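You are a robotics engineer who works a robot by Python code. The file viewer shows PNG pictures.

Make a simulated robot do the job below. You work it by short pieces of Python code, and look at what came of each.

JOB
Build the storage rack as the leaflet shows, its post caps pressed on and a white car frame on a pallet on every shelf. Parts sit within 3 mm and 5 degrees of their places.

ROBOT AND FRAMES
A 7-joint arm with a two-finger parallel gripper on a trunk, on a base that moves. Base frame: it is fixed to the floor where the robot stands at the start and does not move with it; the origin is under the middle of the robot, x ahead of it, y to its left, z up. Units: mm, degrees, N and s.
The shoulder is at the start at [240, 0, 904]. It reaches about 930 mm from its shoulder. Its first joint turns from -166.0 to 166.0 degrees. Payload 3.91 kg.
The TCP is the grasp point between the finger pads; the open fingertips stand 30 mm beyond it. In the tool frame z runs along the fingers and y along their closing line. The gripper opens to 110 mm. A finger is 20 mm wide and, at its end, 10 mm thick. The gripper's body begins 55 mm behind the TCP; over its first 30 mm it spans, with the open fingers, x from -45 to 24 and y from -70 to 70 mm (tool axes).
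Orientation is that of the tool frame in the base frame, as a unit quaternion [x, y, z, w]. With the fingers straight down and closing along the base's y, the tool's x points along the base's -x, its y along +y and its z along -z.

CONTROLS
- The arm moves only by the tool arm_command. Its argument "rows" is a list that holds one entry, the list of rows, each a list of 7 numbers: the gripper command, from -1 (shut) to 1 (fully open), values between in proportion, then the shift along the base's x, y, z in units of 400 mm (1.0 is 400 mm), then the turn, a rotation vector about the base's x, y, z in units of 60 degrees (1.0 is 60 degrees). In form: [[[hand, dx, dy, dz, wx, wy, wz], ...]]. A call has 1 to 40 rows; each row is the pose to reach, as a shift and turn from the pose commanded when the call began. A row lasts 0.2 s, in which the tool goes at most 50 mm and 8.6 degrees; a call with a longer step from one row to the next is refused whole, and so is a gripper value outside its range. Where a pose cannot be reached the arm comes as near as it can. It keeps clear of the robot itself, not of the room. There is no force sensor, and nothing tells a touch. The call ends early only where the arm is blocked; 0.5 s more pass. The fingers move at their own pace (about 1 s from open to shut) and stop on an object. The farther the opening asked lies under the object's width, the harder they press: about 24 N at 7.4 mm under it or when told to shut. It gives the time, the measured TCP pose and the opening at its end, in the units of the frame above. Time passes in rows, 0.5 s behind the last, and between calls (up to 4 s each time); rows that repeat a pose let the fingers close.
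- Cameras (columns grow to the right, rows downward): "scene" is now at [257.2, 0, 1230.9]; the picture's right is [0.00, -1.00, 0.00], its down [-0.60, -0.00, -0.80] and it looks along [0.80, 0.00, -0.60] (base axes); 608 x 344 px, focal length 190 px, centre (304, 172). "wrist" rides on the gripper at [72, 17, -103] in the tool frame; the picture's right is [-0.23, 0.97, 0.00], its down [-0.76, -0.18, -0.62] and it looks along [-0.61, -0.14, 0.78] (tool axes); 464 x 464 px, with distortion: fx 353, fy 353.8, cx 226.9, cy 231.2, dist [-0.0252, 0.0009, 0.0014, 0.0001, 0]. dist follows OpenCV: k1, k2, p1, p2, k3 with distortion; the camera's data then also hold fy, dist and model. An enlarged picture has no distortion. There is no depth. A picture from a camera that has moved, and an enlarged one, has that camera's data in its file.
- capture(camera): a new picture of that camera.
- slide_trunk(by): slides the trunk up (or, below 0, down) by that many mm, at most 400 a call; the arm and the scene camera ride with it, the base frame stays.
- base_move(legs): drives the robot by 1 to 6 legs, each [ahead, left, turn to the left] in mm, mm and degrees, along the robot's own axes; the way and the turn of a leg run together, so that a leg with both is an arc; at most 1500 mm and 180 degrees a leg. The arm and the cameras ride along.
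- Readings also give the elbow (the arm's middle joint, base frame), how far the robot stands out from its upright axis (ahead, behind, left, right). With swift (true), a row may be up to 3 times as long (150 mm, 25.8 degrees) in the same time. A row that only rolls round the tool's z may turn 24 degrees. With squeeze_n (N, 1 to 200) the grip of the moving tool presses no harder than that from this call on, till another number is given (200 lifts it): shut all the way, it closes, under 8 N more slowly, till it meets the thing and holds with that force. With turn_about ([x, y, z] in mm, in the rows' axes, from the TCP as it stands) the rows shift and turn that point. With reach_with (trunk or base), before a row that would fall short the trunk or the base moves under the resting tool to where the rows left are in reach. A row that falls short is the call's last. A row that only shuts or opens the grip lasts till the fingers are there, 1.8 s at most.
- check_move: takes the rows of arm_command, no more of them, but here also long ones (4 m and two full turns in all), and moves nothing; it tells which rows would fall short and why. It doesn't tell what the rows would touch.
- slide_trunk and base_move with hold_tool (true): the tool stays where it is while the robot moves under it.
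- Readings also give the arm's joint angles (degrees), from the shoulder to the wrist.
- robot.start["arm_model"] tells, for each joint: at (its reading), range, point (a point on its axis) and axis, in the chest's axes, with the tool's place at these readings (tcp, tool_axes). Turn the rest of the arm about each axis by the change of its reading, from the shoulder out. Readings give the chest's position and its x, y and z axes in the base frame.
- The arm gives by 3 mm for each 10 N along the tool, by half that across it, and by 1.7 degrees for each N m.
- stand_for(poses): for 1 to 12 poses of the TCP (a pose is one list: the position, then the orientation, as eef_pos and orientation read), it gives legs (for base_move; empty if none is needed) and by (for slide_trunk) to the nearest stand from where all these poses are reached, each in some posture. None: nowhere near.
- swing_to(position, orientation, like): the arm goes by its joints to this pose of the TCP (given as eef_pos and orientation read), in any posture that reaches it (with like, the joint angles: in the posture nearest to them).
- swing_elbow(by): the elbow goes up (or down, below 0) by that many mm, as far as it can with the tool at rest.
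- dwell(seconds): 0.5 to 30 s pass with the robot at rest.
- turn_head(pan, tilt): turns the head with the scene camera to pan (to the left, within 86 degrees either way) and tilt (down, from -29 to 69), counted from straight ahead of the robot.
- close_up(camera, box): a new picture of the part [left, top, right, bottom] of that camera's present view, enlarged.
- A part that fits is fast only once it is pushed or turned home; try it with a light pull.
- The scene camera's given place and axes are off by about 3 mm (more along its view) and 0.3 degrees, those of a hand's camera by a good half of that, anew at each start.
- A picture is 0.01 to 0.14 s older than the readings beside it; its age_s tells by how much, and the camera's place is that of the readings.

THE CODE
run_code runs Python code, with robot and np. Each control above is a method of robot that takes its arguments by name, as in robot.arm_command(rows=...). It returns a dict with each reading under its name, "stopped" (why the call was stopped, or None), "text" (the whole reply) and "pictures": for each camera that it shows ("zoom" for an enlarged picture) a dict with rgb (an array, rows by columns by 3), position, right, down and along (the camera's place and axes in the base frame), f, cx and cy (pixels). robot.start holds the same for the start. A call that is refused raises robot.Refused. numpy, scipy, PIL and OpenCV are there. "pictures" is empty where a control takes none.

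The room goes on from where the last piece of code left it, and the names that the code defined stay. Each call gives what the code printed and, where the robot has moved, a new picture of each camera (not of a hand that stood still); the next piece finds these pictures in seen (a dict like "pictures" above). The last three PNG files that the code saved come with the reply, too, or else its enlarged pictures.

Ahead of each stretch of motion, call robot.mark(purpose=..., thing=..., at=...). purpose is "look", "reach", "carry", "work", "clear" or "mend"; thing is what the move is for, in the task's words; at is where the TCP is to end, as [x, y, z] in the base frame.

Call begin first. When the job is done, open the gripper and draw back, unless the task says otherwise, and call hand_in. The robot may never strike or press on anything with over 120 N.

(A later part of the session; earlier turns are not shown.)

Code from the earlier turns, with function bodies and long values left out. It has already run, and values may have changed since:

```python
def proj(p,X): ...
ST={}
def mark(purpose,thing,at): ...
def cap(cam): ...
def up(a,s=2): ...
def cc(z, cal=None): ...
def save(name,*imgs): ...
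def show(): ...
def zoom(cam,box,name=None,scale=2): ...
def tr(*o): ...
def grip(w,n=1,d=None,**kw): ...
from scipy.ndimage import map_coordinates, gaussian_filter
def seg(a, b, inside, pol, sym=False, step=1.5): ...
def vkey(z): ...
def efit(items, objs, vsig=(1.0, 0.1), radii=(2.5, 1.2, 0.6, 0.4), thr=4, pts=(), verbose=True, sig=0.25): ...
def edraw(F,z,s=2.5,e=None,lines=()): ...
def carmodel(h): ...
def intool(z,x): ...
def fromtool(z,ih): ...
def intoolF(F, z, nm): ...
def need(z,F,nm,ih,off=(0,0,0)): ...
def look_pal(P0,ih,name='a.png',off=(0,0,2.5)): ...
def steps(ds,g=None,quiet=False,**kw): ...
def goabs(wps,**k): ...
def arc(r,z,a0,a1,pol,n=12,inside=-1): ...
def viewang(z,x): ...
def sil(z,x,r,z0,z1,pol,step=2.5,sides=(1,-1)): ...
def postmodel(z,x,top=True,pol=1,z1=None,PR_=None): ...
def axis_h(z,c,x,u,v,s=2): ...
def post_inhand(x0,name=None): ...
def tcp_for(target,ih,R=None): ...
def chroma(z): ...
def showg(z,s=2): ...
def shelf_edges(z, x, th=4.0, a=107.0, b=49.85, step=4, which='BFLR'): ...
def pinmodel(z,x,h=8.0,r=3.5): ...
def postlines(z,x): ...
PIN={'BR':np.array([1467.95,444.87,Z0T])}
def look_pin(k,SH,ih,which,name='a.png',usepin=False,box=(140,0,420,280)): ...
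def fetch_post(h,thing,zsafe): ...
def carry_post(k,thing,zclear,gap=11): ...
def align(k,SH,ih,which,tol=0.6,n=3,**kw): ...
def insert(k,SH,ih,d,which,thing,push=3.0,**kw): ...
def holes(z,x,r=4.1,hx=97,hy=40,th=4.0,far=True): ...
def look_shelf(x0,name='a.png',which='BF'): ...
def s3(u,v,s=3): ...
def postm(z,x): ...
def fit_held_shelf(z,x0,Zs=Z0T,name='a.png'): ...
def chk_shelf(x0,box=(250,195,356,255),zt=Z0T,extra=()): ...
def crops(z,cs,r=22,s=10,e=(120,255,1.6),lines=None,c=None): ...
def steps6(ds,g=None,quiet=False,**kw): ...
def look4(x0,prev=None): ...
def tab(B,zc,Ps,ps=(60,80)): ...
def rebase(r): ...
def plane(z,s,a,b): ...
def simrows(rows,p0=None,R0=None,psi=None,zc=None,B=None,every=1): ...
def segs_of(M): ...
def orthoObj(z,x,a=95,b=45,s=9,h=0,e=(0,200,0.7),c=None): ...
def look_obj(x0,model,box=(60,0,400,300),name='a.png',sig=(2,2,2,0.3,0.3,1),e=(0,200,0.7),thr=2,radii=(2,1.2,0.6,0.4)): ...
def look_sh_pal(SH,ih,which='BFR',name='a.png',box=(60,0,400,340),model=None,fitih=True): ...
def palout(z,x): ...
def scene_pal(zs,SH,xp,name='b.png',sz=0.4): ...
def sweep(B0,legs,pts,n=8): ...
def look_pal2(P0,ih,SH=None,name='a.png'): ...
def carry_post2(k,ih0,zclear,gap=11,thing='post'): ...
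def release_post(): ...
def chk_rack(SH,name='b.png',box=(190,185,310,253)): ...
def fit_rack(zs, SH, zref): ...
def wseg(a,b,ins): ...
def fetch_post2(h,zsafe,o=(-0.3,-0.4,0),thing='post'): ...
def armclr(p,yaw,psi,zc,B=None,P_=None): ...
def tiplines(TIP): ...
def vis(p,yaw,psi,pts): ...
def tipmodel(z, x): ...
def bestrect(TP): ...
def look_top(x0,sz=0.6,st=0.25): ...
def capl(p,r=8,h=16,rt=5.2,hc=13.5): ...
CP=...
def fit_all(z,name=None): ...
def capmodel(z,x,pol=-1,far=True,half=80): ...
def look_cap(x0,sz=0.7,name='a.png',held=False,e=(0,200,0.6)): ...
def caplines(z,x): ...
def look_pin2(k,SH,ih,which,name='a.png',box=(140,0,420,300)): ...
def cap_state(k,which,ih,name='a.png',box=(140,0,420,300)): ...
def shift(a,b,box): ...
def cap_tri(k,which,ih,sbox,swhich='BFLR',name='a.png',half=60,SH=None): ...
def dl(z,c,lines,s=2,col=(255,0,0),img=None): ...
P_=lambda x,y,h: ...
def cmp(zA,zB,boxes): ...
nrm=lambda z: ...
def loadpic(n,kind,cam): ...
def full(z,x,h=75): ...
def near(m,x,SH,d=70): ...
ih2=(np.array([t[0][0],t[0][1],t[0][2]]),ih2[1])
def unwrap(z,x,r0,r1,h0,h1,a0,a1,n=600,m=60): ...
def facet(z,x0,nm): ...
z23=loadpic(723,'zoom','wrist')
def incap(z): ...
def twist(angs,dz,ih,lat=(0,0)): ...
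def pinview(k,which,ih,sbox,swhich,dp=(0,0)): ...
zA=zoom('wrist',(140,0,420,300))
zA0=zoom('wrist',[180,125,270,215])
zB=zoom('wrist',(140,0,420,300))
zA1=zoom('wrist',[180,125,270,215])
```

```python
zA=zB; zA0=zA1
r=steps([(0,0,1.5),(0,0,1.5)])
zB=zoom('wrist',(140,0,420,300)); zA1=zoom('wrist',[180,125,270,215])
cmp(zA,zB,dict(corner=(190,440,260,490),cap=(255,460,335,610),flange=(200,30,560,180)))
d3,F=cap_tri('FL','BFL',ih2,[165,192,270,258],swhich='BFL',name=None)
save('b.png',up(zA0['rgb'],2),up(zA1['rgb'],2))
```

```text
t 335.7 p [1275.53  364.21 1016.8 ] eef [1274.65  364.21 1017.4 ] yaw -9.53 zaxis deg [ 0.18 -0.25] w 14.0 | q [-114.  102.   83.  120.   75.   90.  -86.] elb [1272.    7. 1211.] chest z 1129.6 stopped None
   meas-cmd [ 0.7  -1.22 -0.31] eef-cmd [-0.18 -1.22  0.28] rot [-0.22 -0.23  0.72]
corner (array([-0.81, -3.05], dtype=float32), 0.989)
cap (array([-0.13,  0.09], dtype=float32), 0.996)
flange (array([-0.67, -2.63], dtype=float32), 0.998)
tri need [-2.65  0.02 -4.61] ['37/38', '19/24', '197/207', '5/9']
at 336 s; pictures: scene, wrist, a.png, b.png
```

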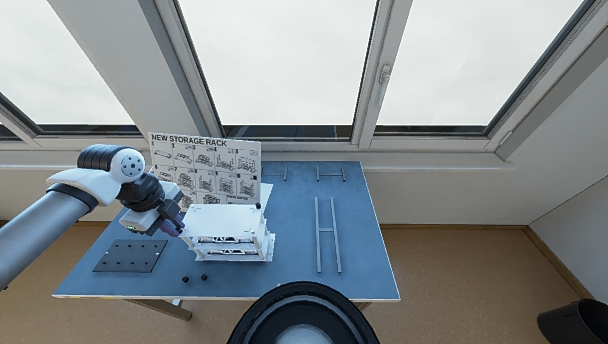

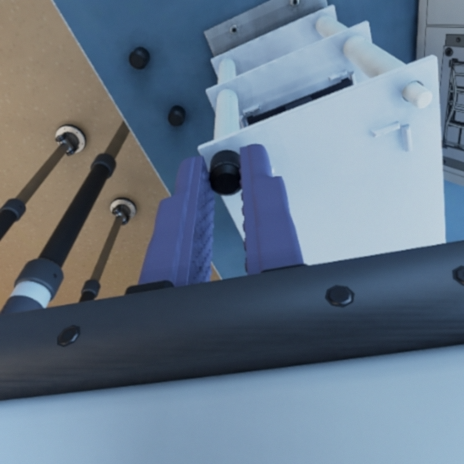

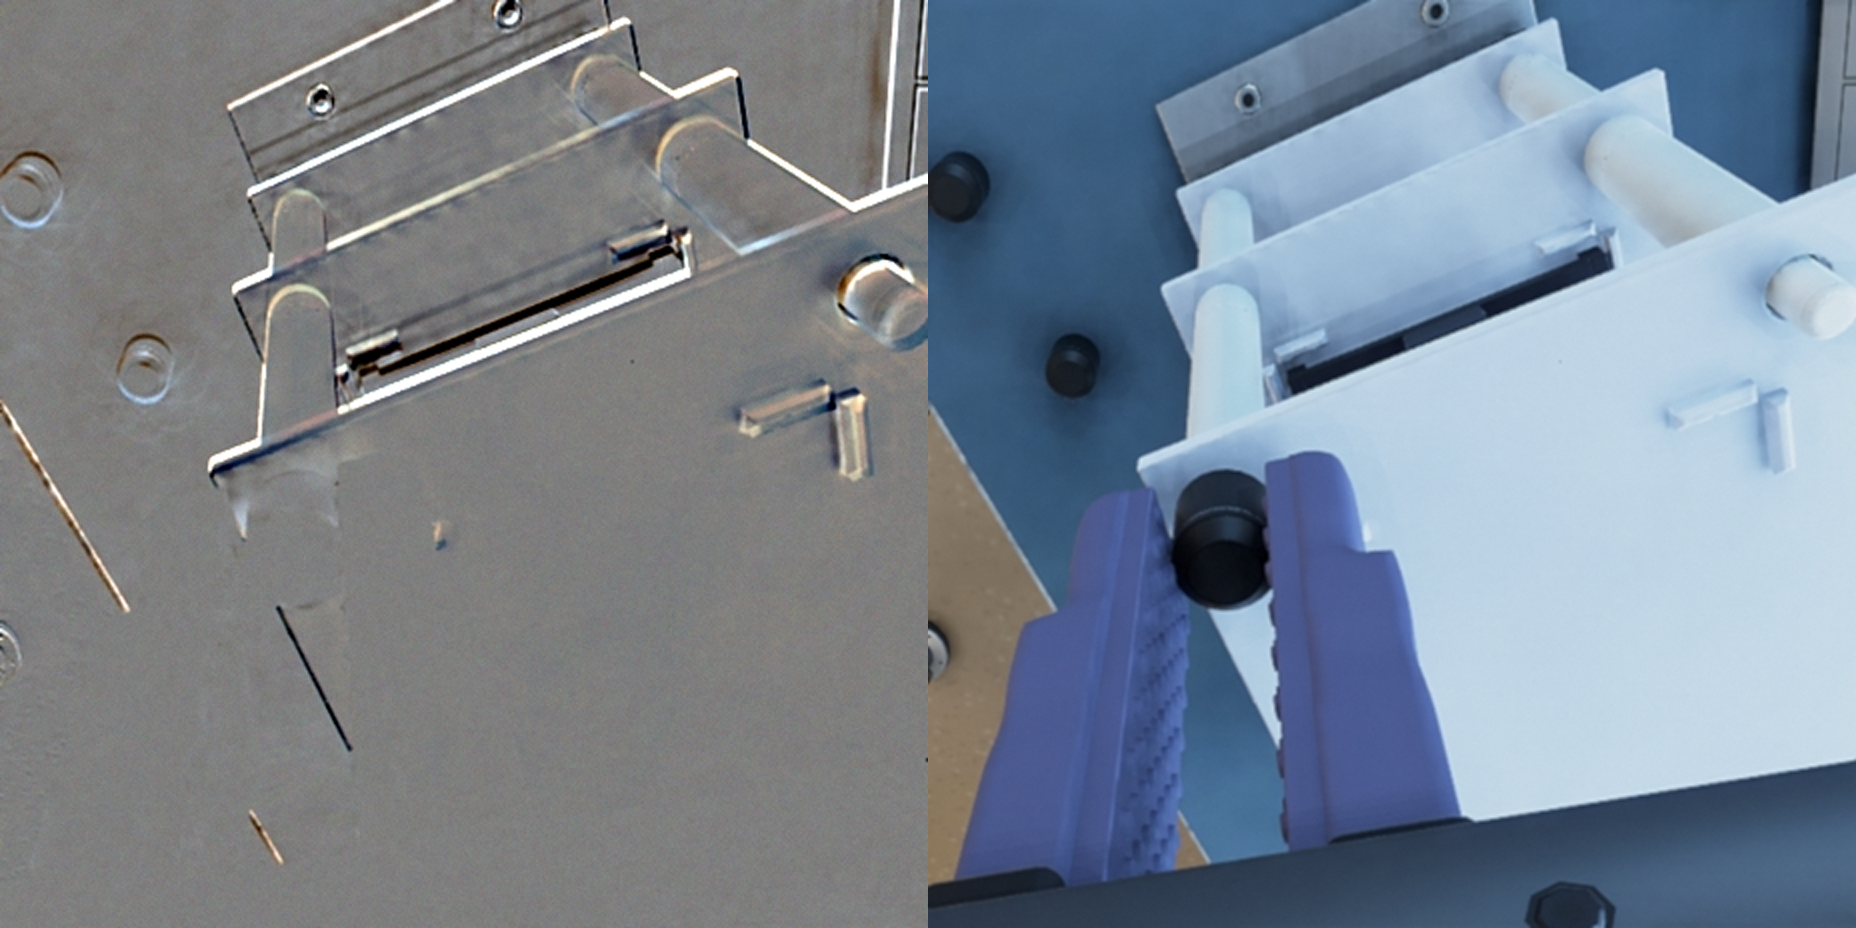

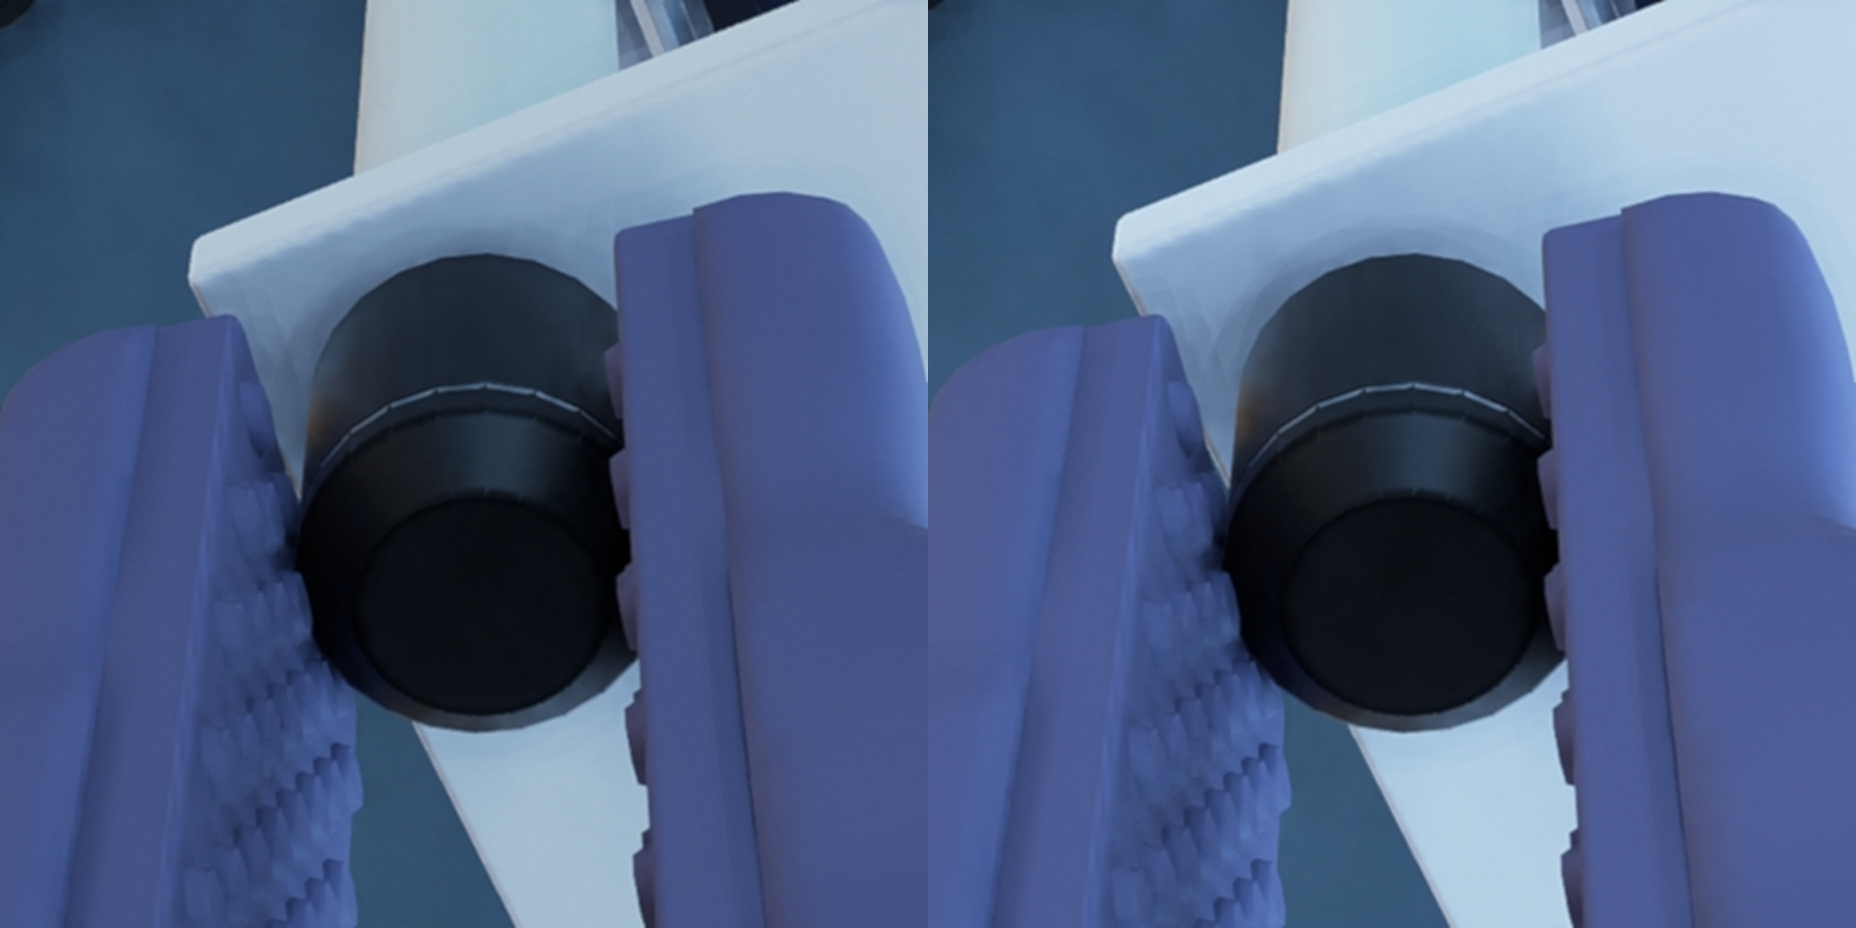

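```python
def hp(z,s=10,k=12,box=None):
    g=z['rgb'].astype(float).mean(2); g=g-gaussian_filter(g,s); a=np.repeat(np.clip(128+g*k,0,255).astype(np.uint8)[...,None],3,2)
    return a if box is None else a[box[1]:box[3],box[0]:box[2]]
z995=loadpic(995,'zoom','wrist')
c=proj(cc(cap('wrist')),np.array([1273.2,445.3,982]))[0]; zbl=zoom('wrist',[c[0]-25,c[1]-25,c[0]+25,c[1]+25])
save('a.png',up(hp(z995,6,14,(160,120,315,275)),3),up(hp(z23,6,14,(150,105,305,260)),3),hp(zbl,14,14))
save('b.png',up(zoom('scene',[196,140,262,186])['rgb'],3))
```

```text
Traceback (most recent call last):
  File "code238", line 6, in <module>
    save('a.png',up(hp(z995,6,14,(160,120,315,275)),3),up(hp(z23,6,14,(150,105,305,260)),3),hp(zbl,14,14))
    ~~~~^^^^^^^^^^^^^^^^^^^^^^^^^^^^^^^^^^^^^^^^^^^^^^^^^^^^^^^^^^^^^^^^^^^^^^^^^^^^^^^^^^^^^^^^^^^^^^^^^^
  File "code24", line 14, in save
    def save(name,*imgs): Image.fromarray(np.hstack(imgs)).save(name)
                                          ~~~~~~~~~^^^^^^
ValueError: all the input array dimensions except for the concatenation axis must match exactly, but along dimension 0, the array at index 0 has size 465 and the array at index 2 has size 464
at 336 s; pictures: 1327_zoom.png
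```

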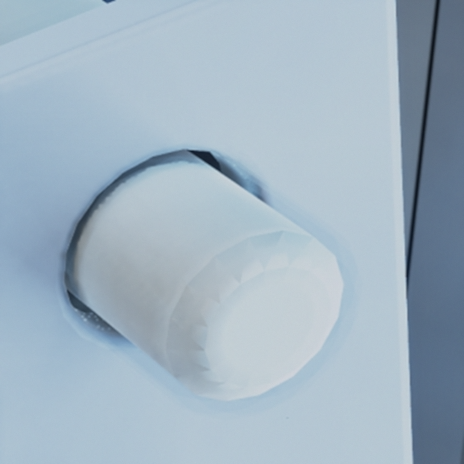

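```python
save('a.png',up(hp(z995,6,14,(160,120,315,275)),3)[:464],up(hp(z23,6,14,(150,105,305,260)),3)[:464],hp(zbl,14,14))
save('b.png',up(zoom('scene',[186,138,262,186])['rgb'],3))
```

```text
at 336 s; pictures: a.png, b.png
```

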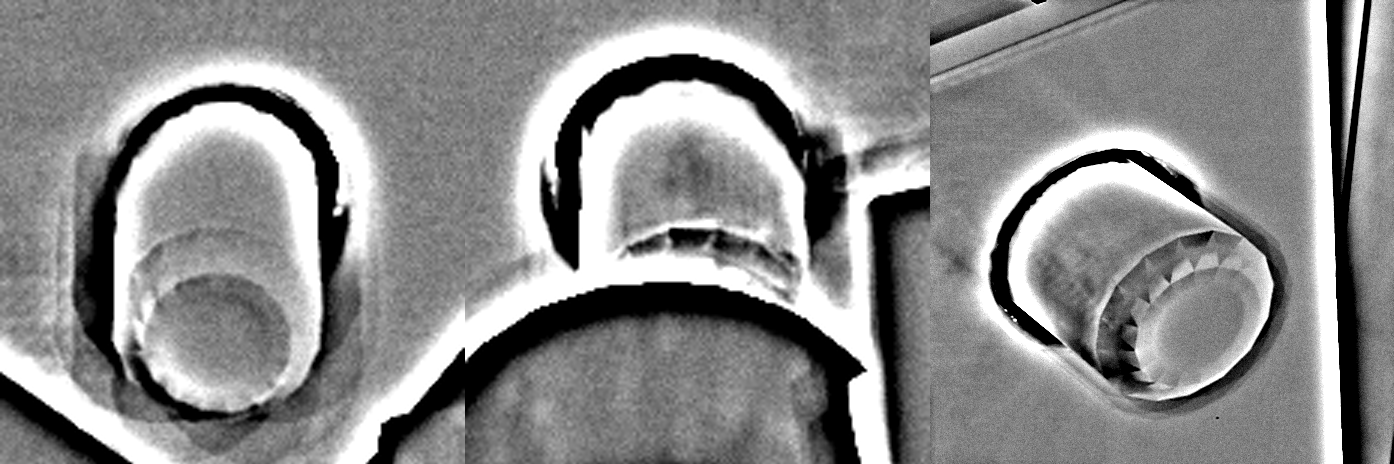

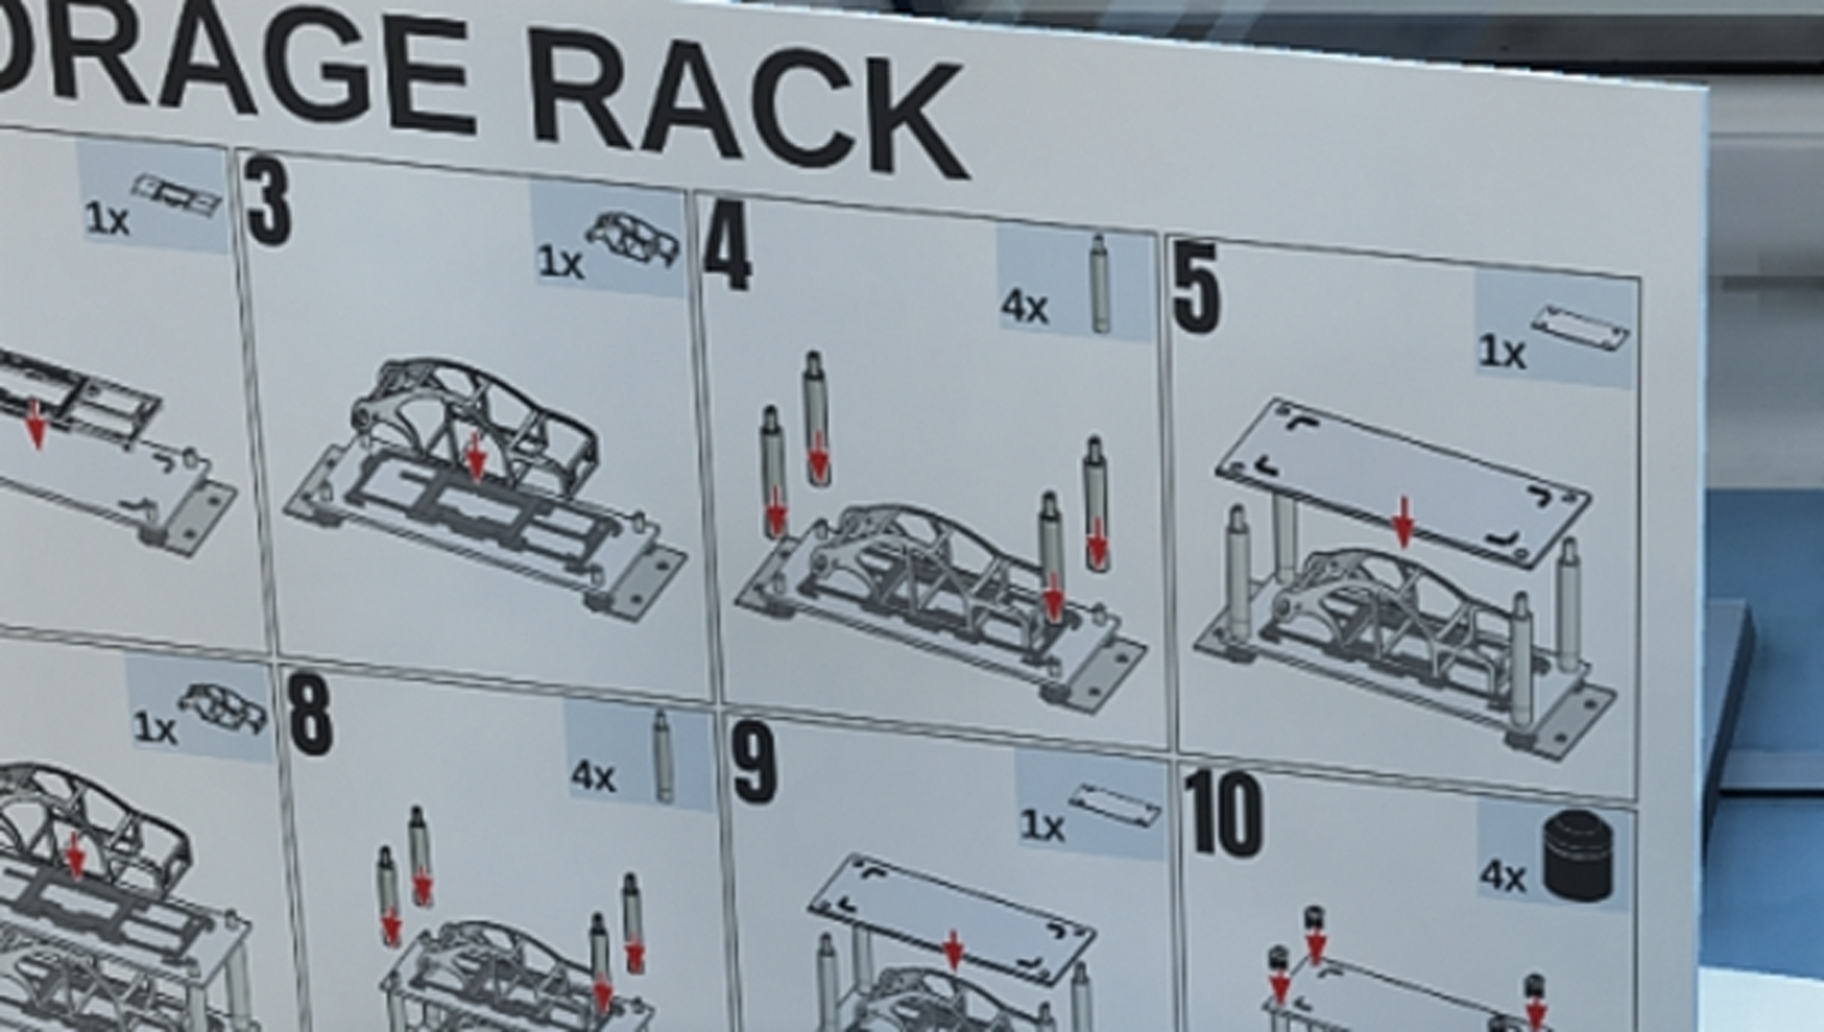

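```python
PIN['BL']=np.array([1272.9,445.6,975.15])
p0=ST['p'].copy()
pH=np.array([1274.3,445.0,1029.0])
wps=[(np.r_[p0[:2],1046],350.4,0),((pH[0],pH[1],1046),345,0),(pH,345,0)]
mark('carry','post cap',(1273.5,445.5,1013))
r=goabs(wps,rad=[16,14],vend=7,check=True)
d3,F=pinview('BL','BFL',ih2,[165,188,270,254],'BFL')
```

```text
t 337.4 p [1273.81  445.95 1029.16] eef [1273.03  447.82 1030.5 ] yaw -14.74 zaxis deg [ 0.23 -0.39] w 14.0 | q [-100.  104.   84.  108.   75.   92.  -83.] elb [1260.   87. 1220.] chest z 1128.1 stopped None
   meas-cmd [-1.99  0.15 -1.04] eef-cmd [-2.77  2.02  0.3 ] rot [-0.4  -0.29  0.51]
tri need [ -0.69  -0.75 -15.29] ['37/38', '55/58', '217/222', '23/25']
at 337 s; pictures: scene, wrist, a.png, b.png
```

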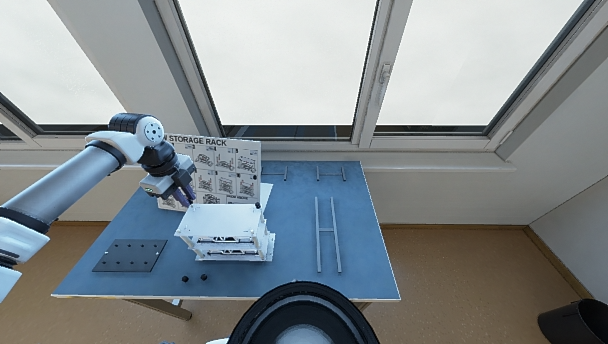

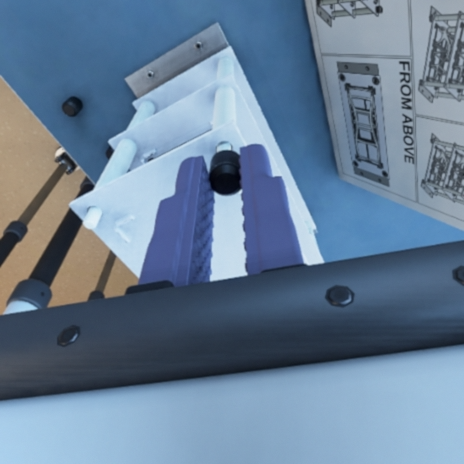

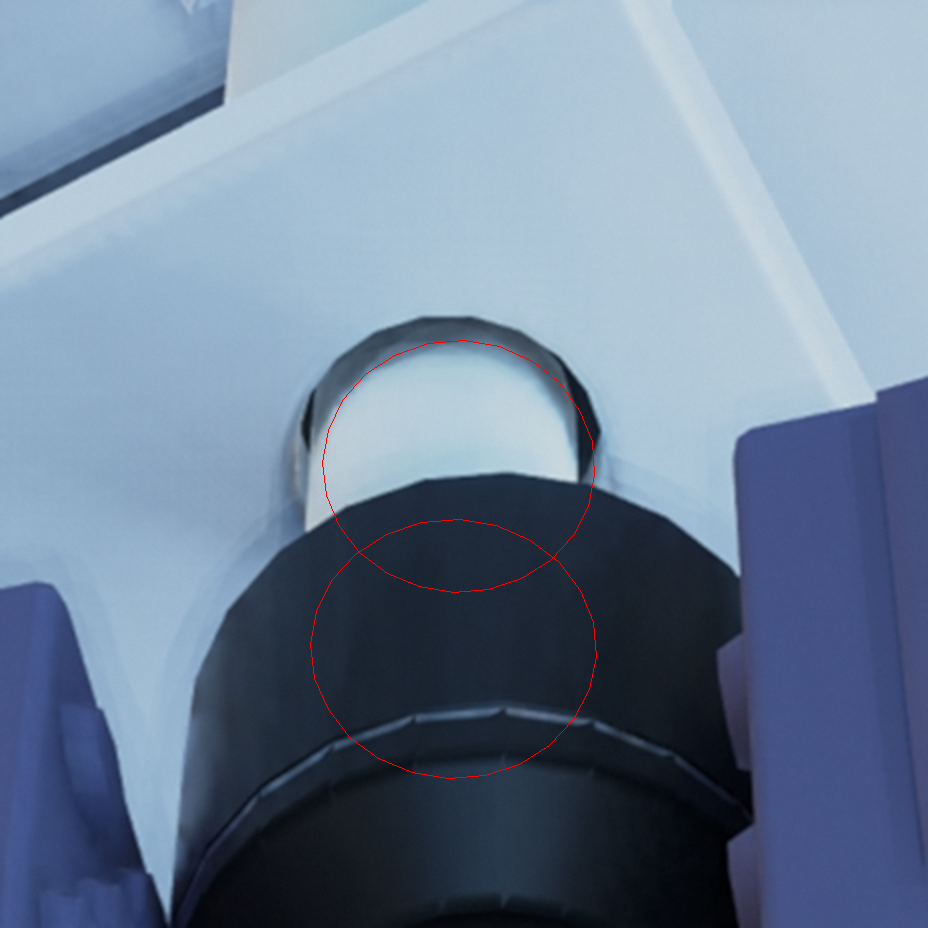

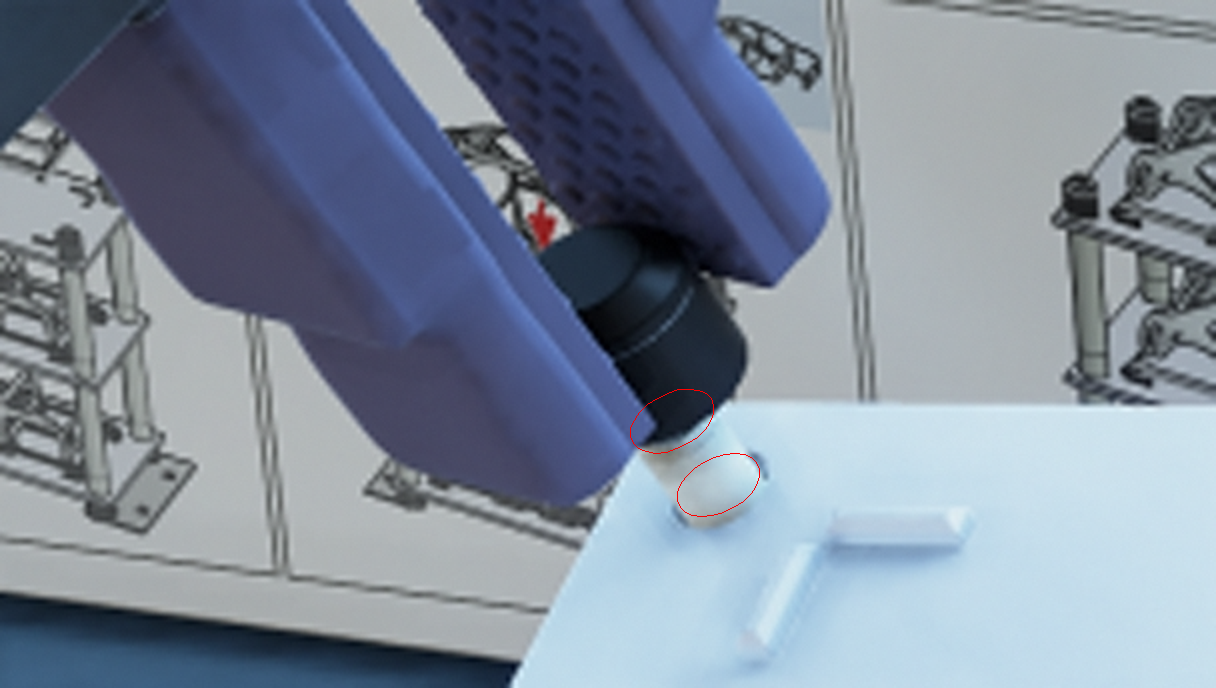

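```python
PIN['BL']=PIN['BL']+[0,-0.4,0]
r=steps([(-0.5,-0.6,-2),(-0.6,-0.7,-3.3)])
d3,F=cap_tri('BL','BFL',ih2,[165,188,270,254],swhich='BFL',name='b.png')
```

```text
t 338.2 p [1273.85  445.58 1026.35] eef [1273.78  445.69 1026.8 ] yaw -14.55 zaxis deg [ 0.22 -0.37] w 14.0 | q [-100.  104.   84.  108.   75.   91.  -83.] elb [1256.   88. 1215.] chest z 1128.1 stopped None
   meas-cmd [-1.35  0.48 -0.55] eef-cmd [-1.42  0.59 -0.1 ] rot [-0.38 -0.28  0.7 ]
tri need [  0.21   0.07 -12.3 ] ['37/38', '58/60', '209/219', '24/25']
at 338 s; pictures: scene, wrist, b.png
```

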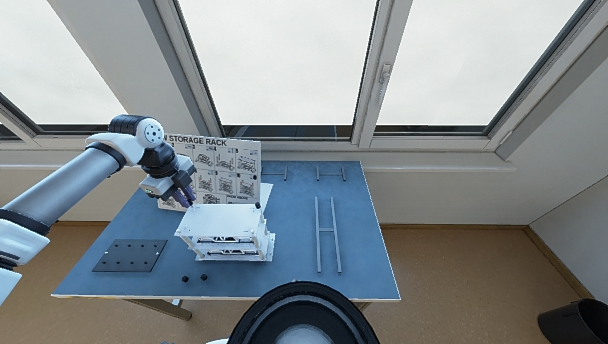

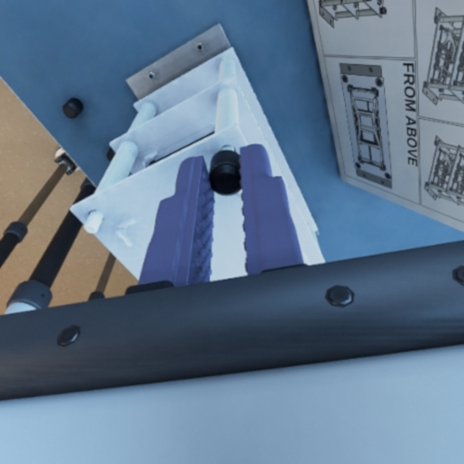

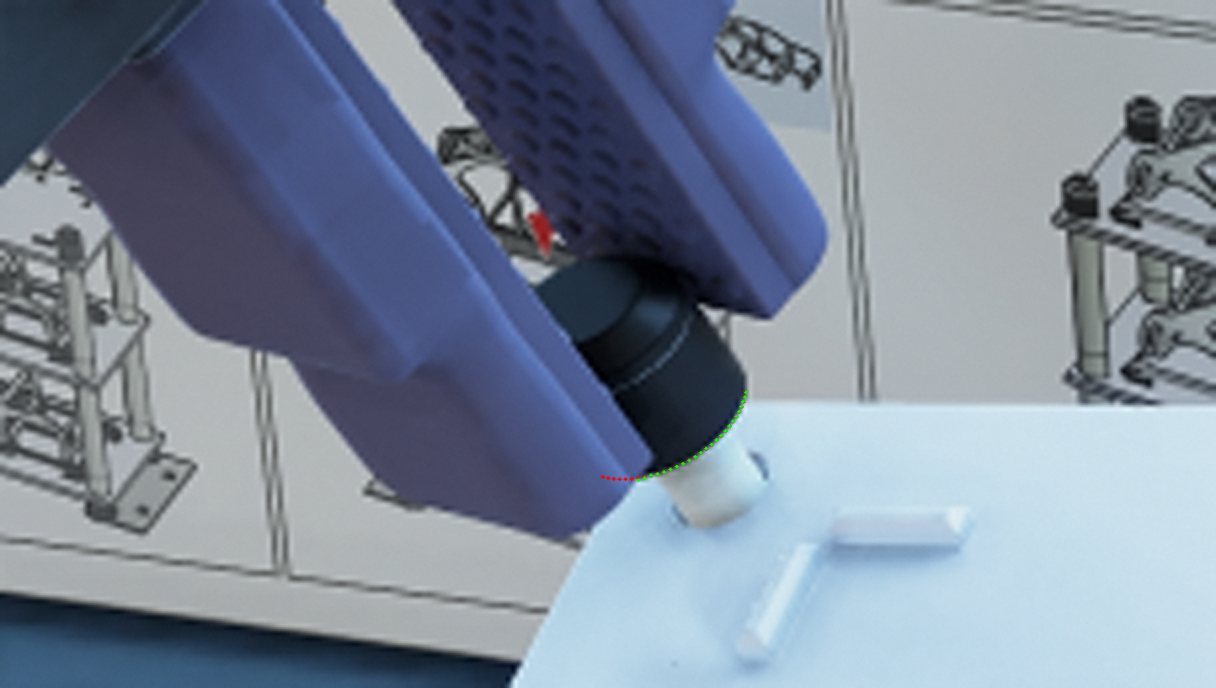

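```python
mark('work','post cap',(1273.5,445.5,1013))
r=steps([(0,0,-3),(0,0,-6.5),(0,0,-9.5)])
d3,F=cap_tri('BL','BFL',ih2,[165,188,270,254],swhich='BFL',name=None)
r=steps([(0,0,-3),(0,0,-6)])
d3,F=cap_tri('BL','BFL',ih2,[165,188,270,254],swhich='BFL',name='b.png')
zA0=zoom('wrist',[180,125,270,215]); save('a.png',up(zA0['rgb'],2))
```

```text
t 339.4 p [1274.51  445.72 1016.28] eef [1274.37  446.06 1016.  ] yaw -14.61 zaxis deg [ 0.35 -0.35] w 14.0 | q [-100.  103.   85.  109.   76.   91.  -84.] elb [1256.   83. 1212.] chest z 1128.1 stopped None
   meas-cmd [-0.69  0.62 -1.12] eef-cmd [-0.83  0.96 -1.4 ] rot [-0.36 -0.41  0.64]
tri need [-0.85  0.28 -2.57] ['37/37', '43/45', '208/217', '23/24']
t 340.3 p [1273.61  444.77 1014.57] eef [1273.54  444.95 1013.8 ] yaw -14.72 zaxis deg [ 0.13 -0.26] w 14.0 | q [-100.  103.   85.  109.   76.   90.  -84.] elb [1256.   86. 1212.] chest z 1128.3 stopped None
   meas-cmd [-1.59 -0.33  3.17] eef-cmd [-1.66 -0.15  2.4 ] rot [-0.27 -0.19  0.53]
tri need [-0.52  0.61 -0.27] ['37/37', '43/45', '198/212', '22/23']
at 340 s; pictures: scene, wrist, b.png, a.png
```

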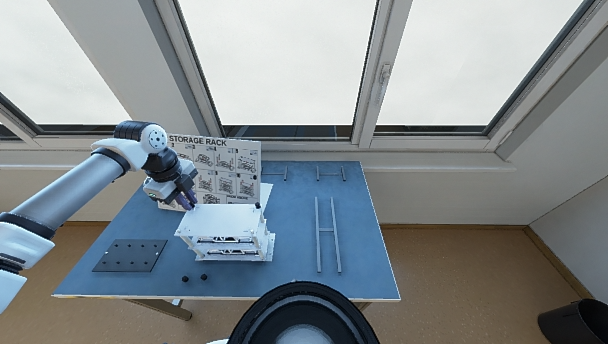

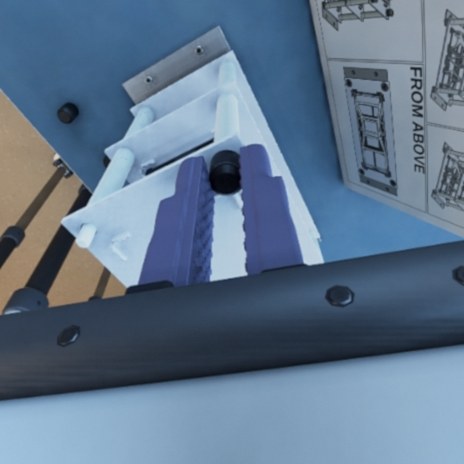

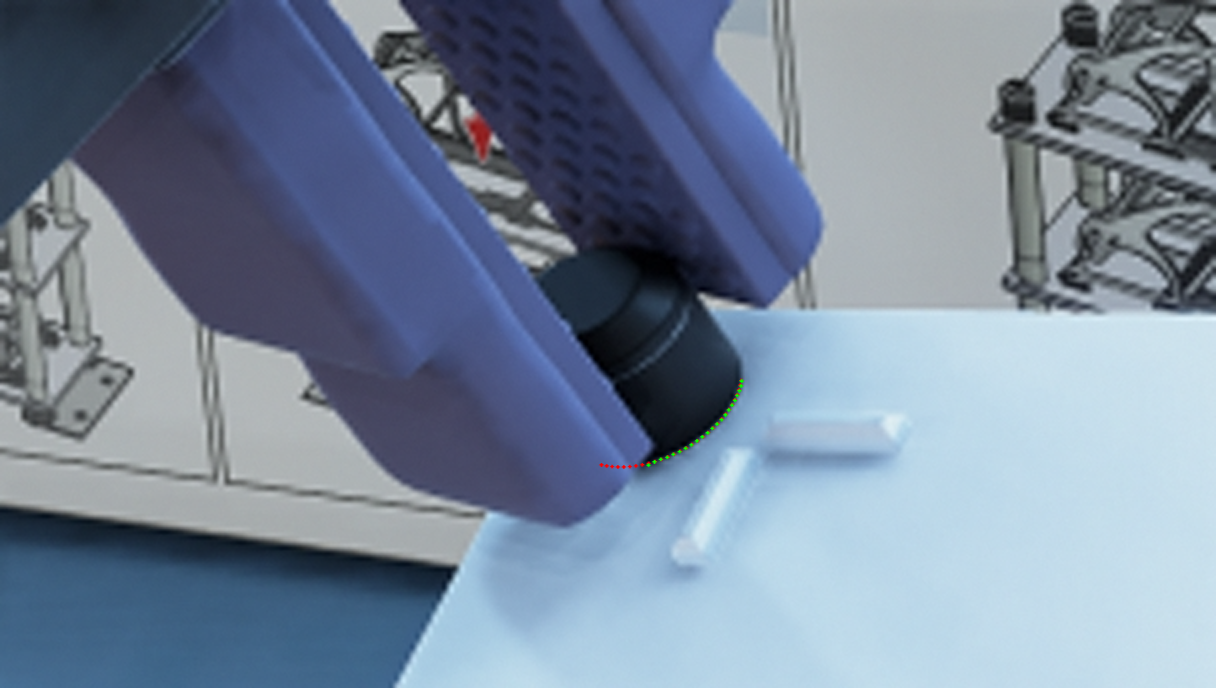

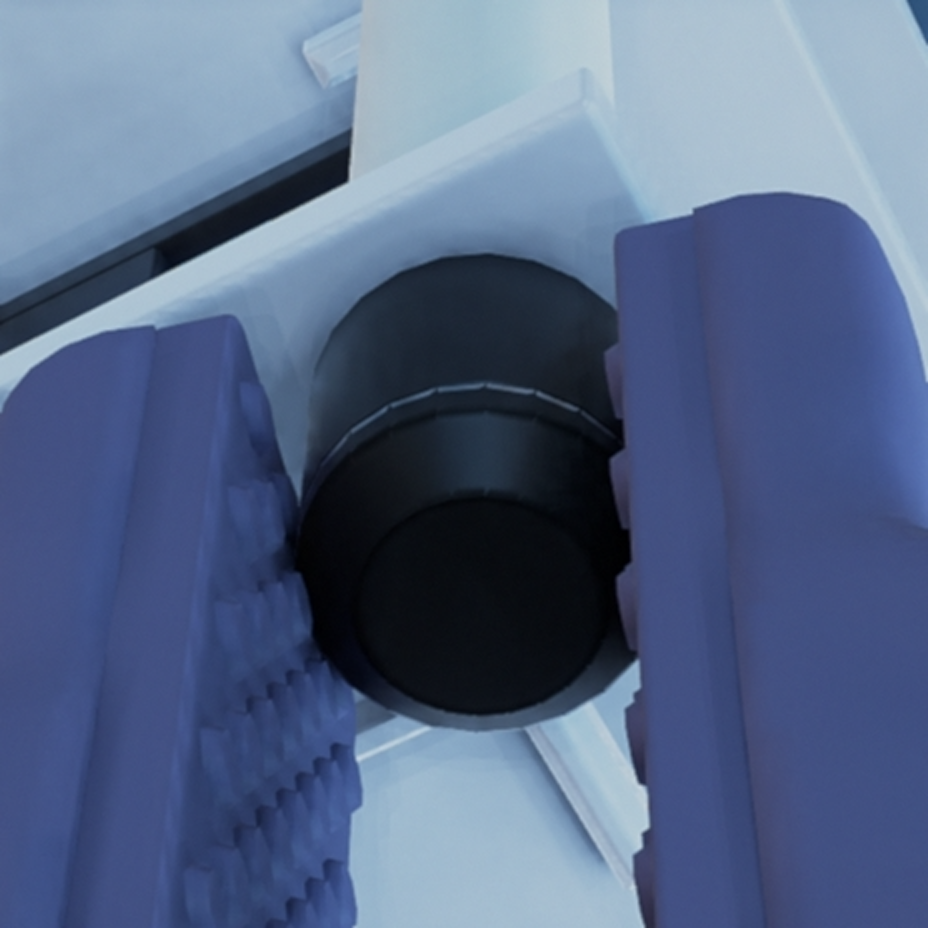

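```python
r=steps([(0.2,-0.1,-2),(0.3,-0.2,-4),(0.3,-0.2,-4)],quiet=True)
zA=zoom('wrist',(140,0,420,300)); zA1=zoom('wrist',[180,125,270,215])
d3,F=cap_tri('BL','BFL',ih2,[165,188,270,254],swhich='BFL',name=None)
r=steps([(0,0,4),(0,0,7.5),(0,0,9.8),(0,0,9.8)])
zB=zoom('wrist',(140,0,420,300)); zA2=zoom('wrist',[180,125,270,215])
cmp(zA,zB,dict(corner=(280,390,360,450),cap=(255,460,335,610),flange=(10,90,300,300)))
d3,F=cap_tri('BL','BFL',ih2,[165,188,270,254],swhich='BFL',name=None)
save('b.png',up(zA1['rgb'],2),up(zA2['rgb'],2))
```

```text
tri need [-0.58  0.59 -0.19] ['37/37', '41/43', '204/216', '22/22']
t 341.9 p [1274.16  446.46 1017.1 ] eef [1274.61  444.56 1018.1 ] yaw -14.67 zaxis deg [ 0.19 -0.36] w 14.0 | q [-100.  103.   85.  109.   76.   91.  -84.] elb [1257.   83. 1215.] chest z 1128.8 stopped None
   meas-cmd [-1.34  1.56 -0.1 ] eef-cmd [-0.89 -0.34  0.9 ] rot [-0.36 -0.25  0.58]
corner (array([-0.3 ,  1.72], dtype=float32), 0.823)
cap (array([-0.05, -0.06], dtype=float32), 0.999)
flange (array([ 0.97, -3.22], dtype=float32), 0.996)
tri need [-1.61  1.26 -2.04] ['37/37', '8/12', '189/212', '23/24']
at 342 s; pictures: scene, wrist, a.png, b.png
```

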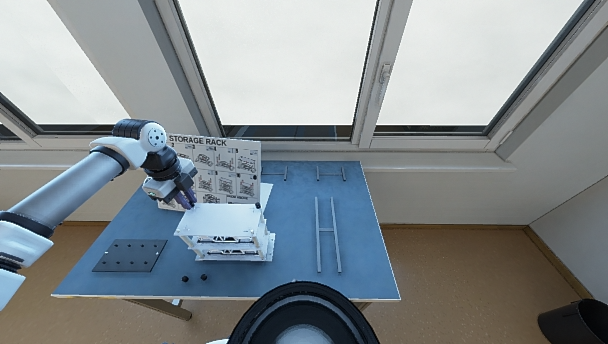

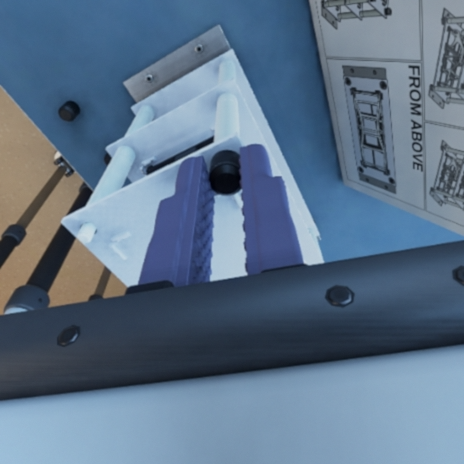

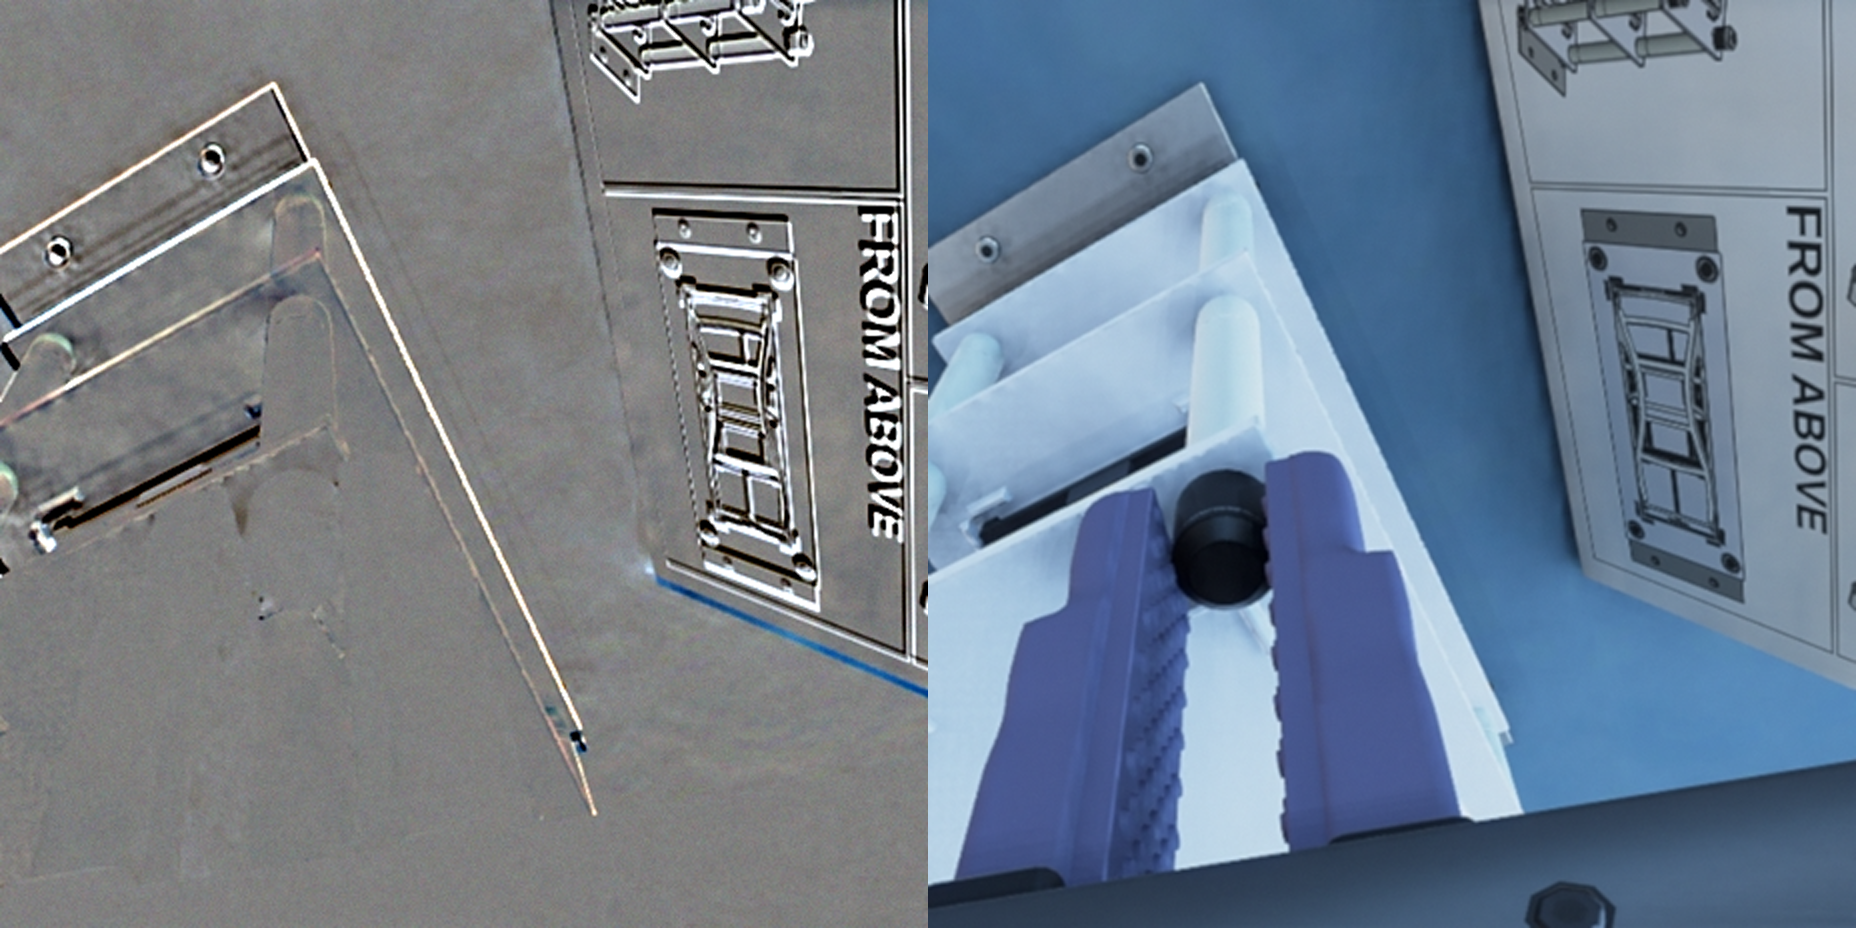

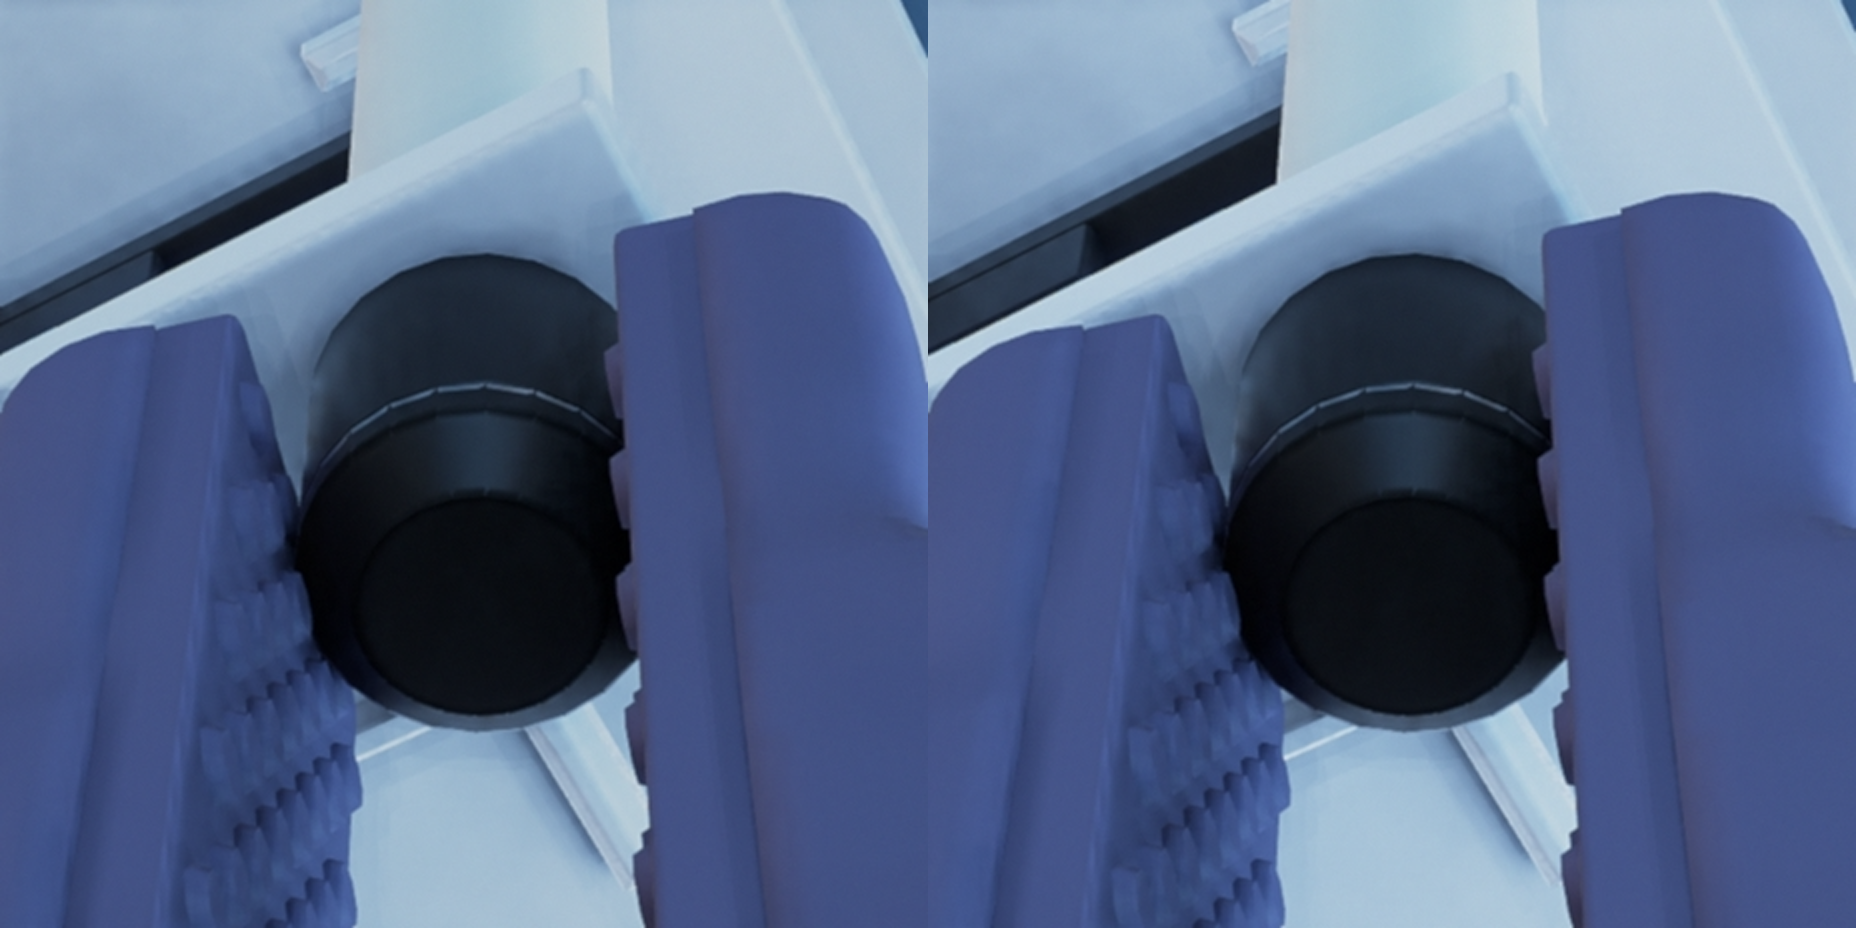

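```python
import inspect
show() if 'show' in globals() else None
print(CP, PIN)
```

```text
t 341.9 p [1274.16  446.46 1017.1 ] eef [1274.61  444.56 1018.1 ] yaw -14.67 zaxis deg [ 0.19 -0.36] w 14.0 | q [-100.  103.   85.  109.   76.   91.  -84.] elb [1257.   83. 1215.] chest z 1128.8 stopped None
{1: array([1182.87,  414.54,  816.03]), 2: array([1241.86,  299.75,  815.66]), 3: array([1297.08,  305.63,  815.47]), 4: array([1846.99,  767.94,  815.5 ])} {'BR': array([1466.43,  445.15,  975.15]), 'BL': array([1272.9 ,  445.2 ,  975.15]), 'FL': array([1273.16,  365.44,  975.15]), 'FR': array([1466.96,  365.45,  975.15])}
at 342 s; pictures: none, as the robot has not moved
```

```python
mark('work','post cap on the back-left post',ST['p']+[0,0,-3.3])
steps([(0,0,-3),(0,0,-6),(0,0,-6),(0,0,-3.3)])
print(ST['p'],ST['cp'])
mark('clear','post cap on the back-left post',ST['p']+[0,0,40])
grip(32)
```

```text
t 343.0 p [1274.84  445.57 1014.18] eef [1274.66  444.48 1015.  ] yaw -14.75 zaxis deg [ 0.16 -0.21] w 14.0 | q [-100.  103.   86.  109.   76.   90.  -84.] elb [1256.   82. 1212.] chest z 1128.8 stopped None
   meas-cmd [-0.66  0.67  0.28] eef-cmd [-0.84 -0.42  1.1 ] rot [-0.22 -0.22  0.5 ]
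[1274.84  445.57 1014.18] [1275.5  444.9 1013.9]
grip 32 -> 32.0 None [1274.52  445.91 1012.65]
at 344 s; pictures: scene, wrist
```

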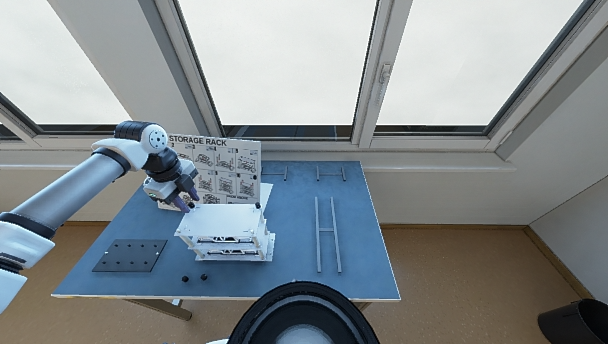

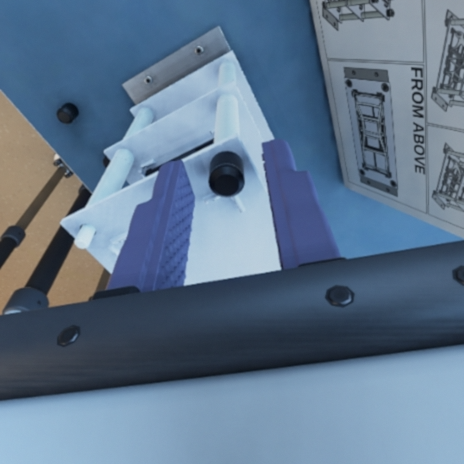

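```python
z1=zoom('scene',[160,130,265,215]); z2=zoom('wrist',[305,0,464,230]); z3=zoom('scene',[172,268,217,290])
save('a.png',up(z1['rgb'],2)); save('b.png',up(z2['rgb'],2)); save('c.png',up(z3['rgb'],2))
import os; print(os.listdir('.'))
```

```text
['now.json', '.link', '.new', 'a.png', '.mark', 'c.png', 's.png', '.shown', 'printed.txt', 'pics', 'b.png']
at 344 s; pictures: a.png, b.png, c.png
```

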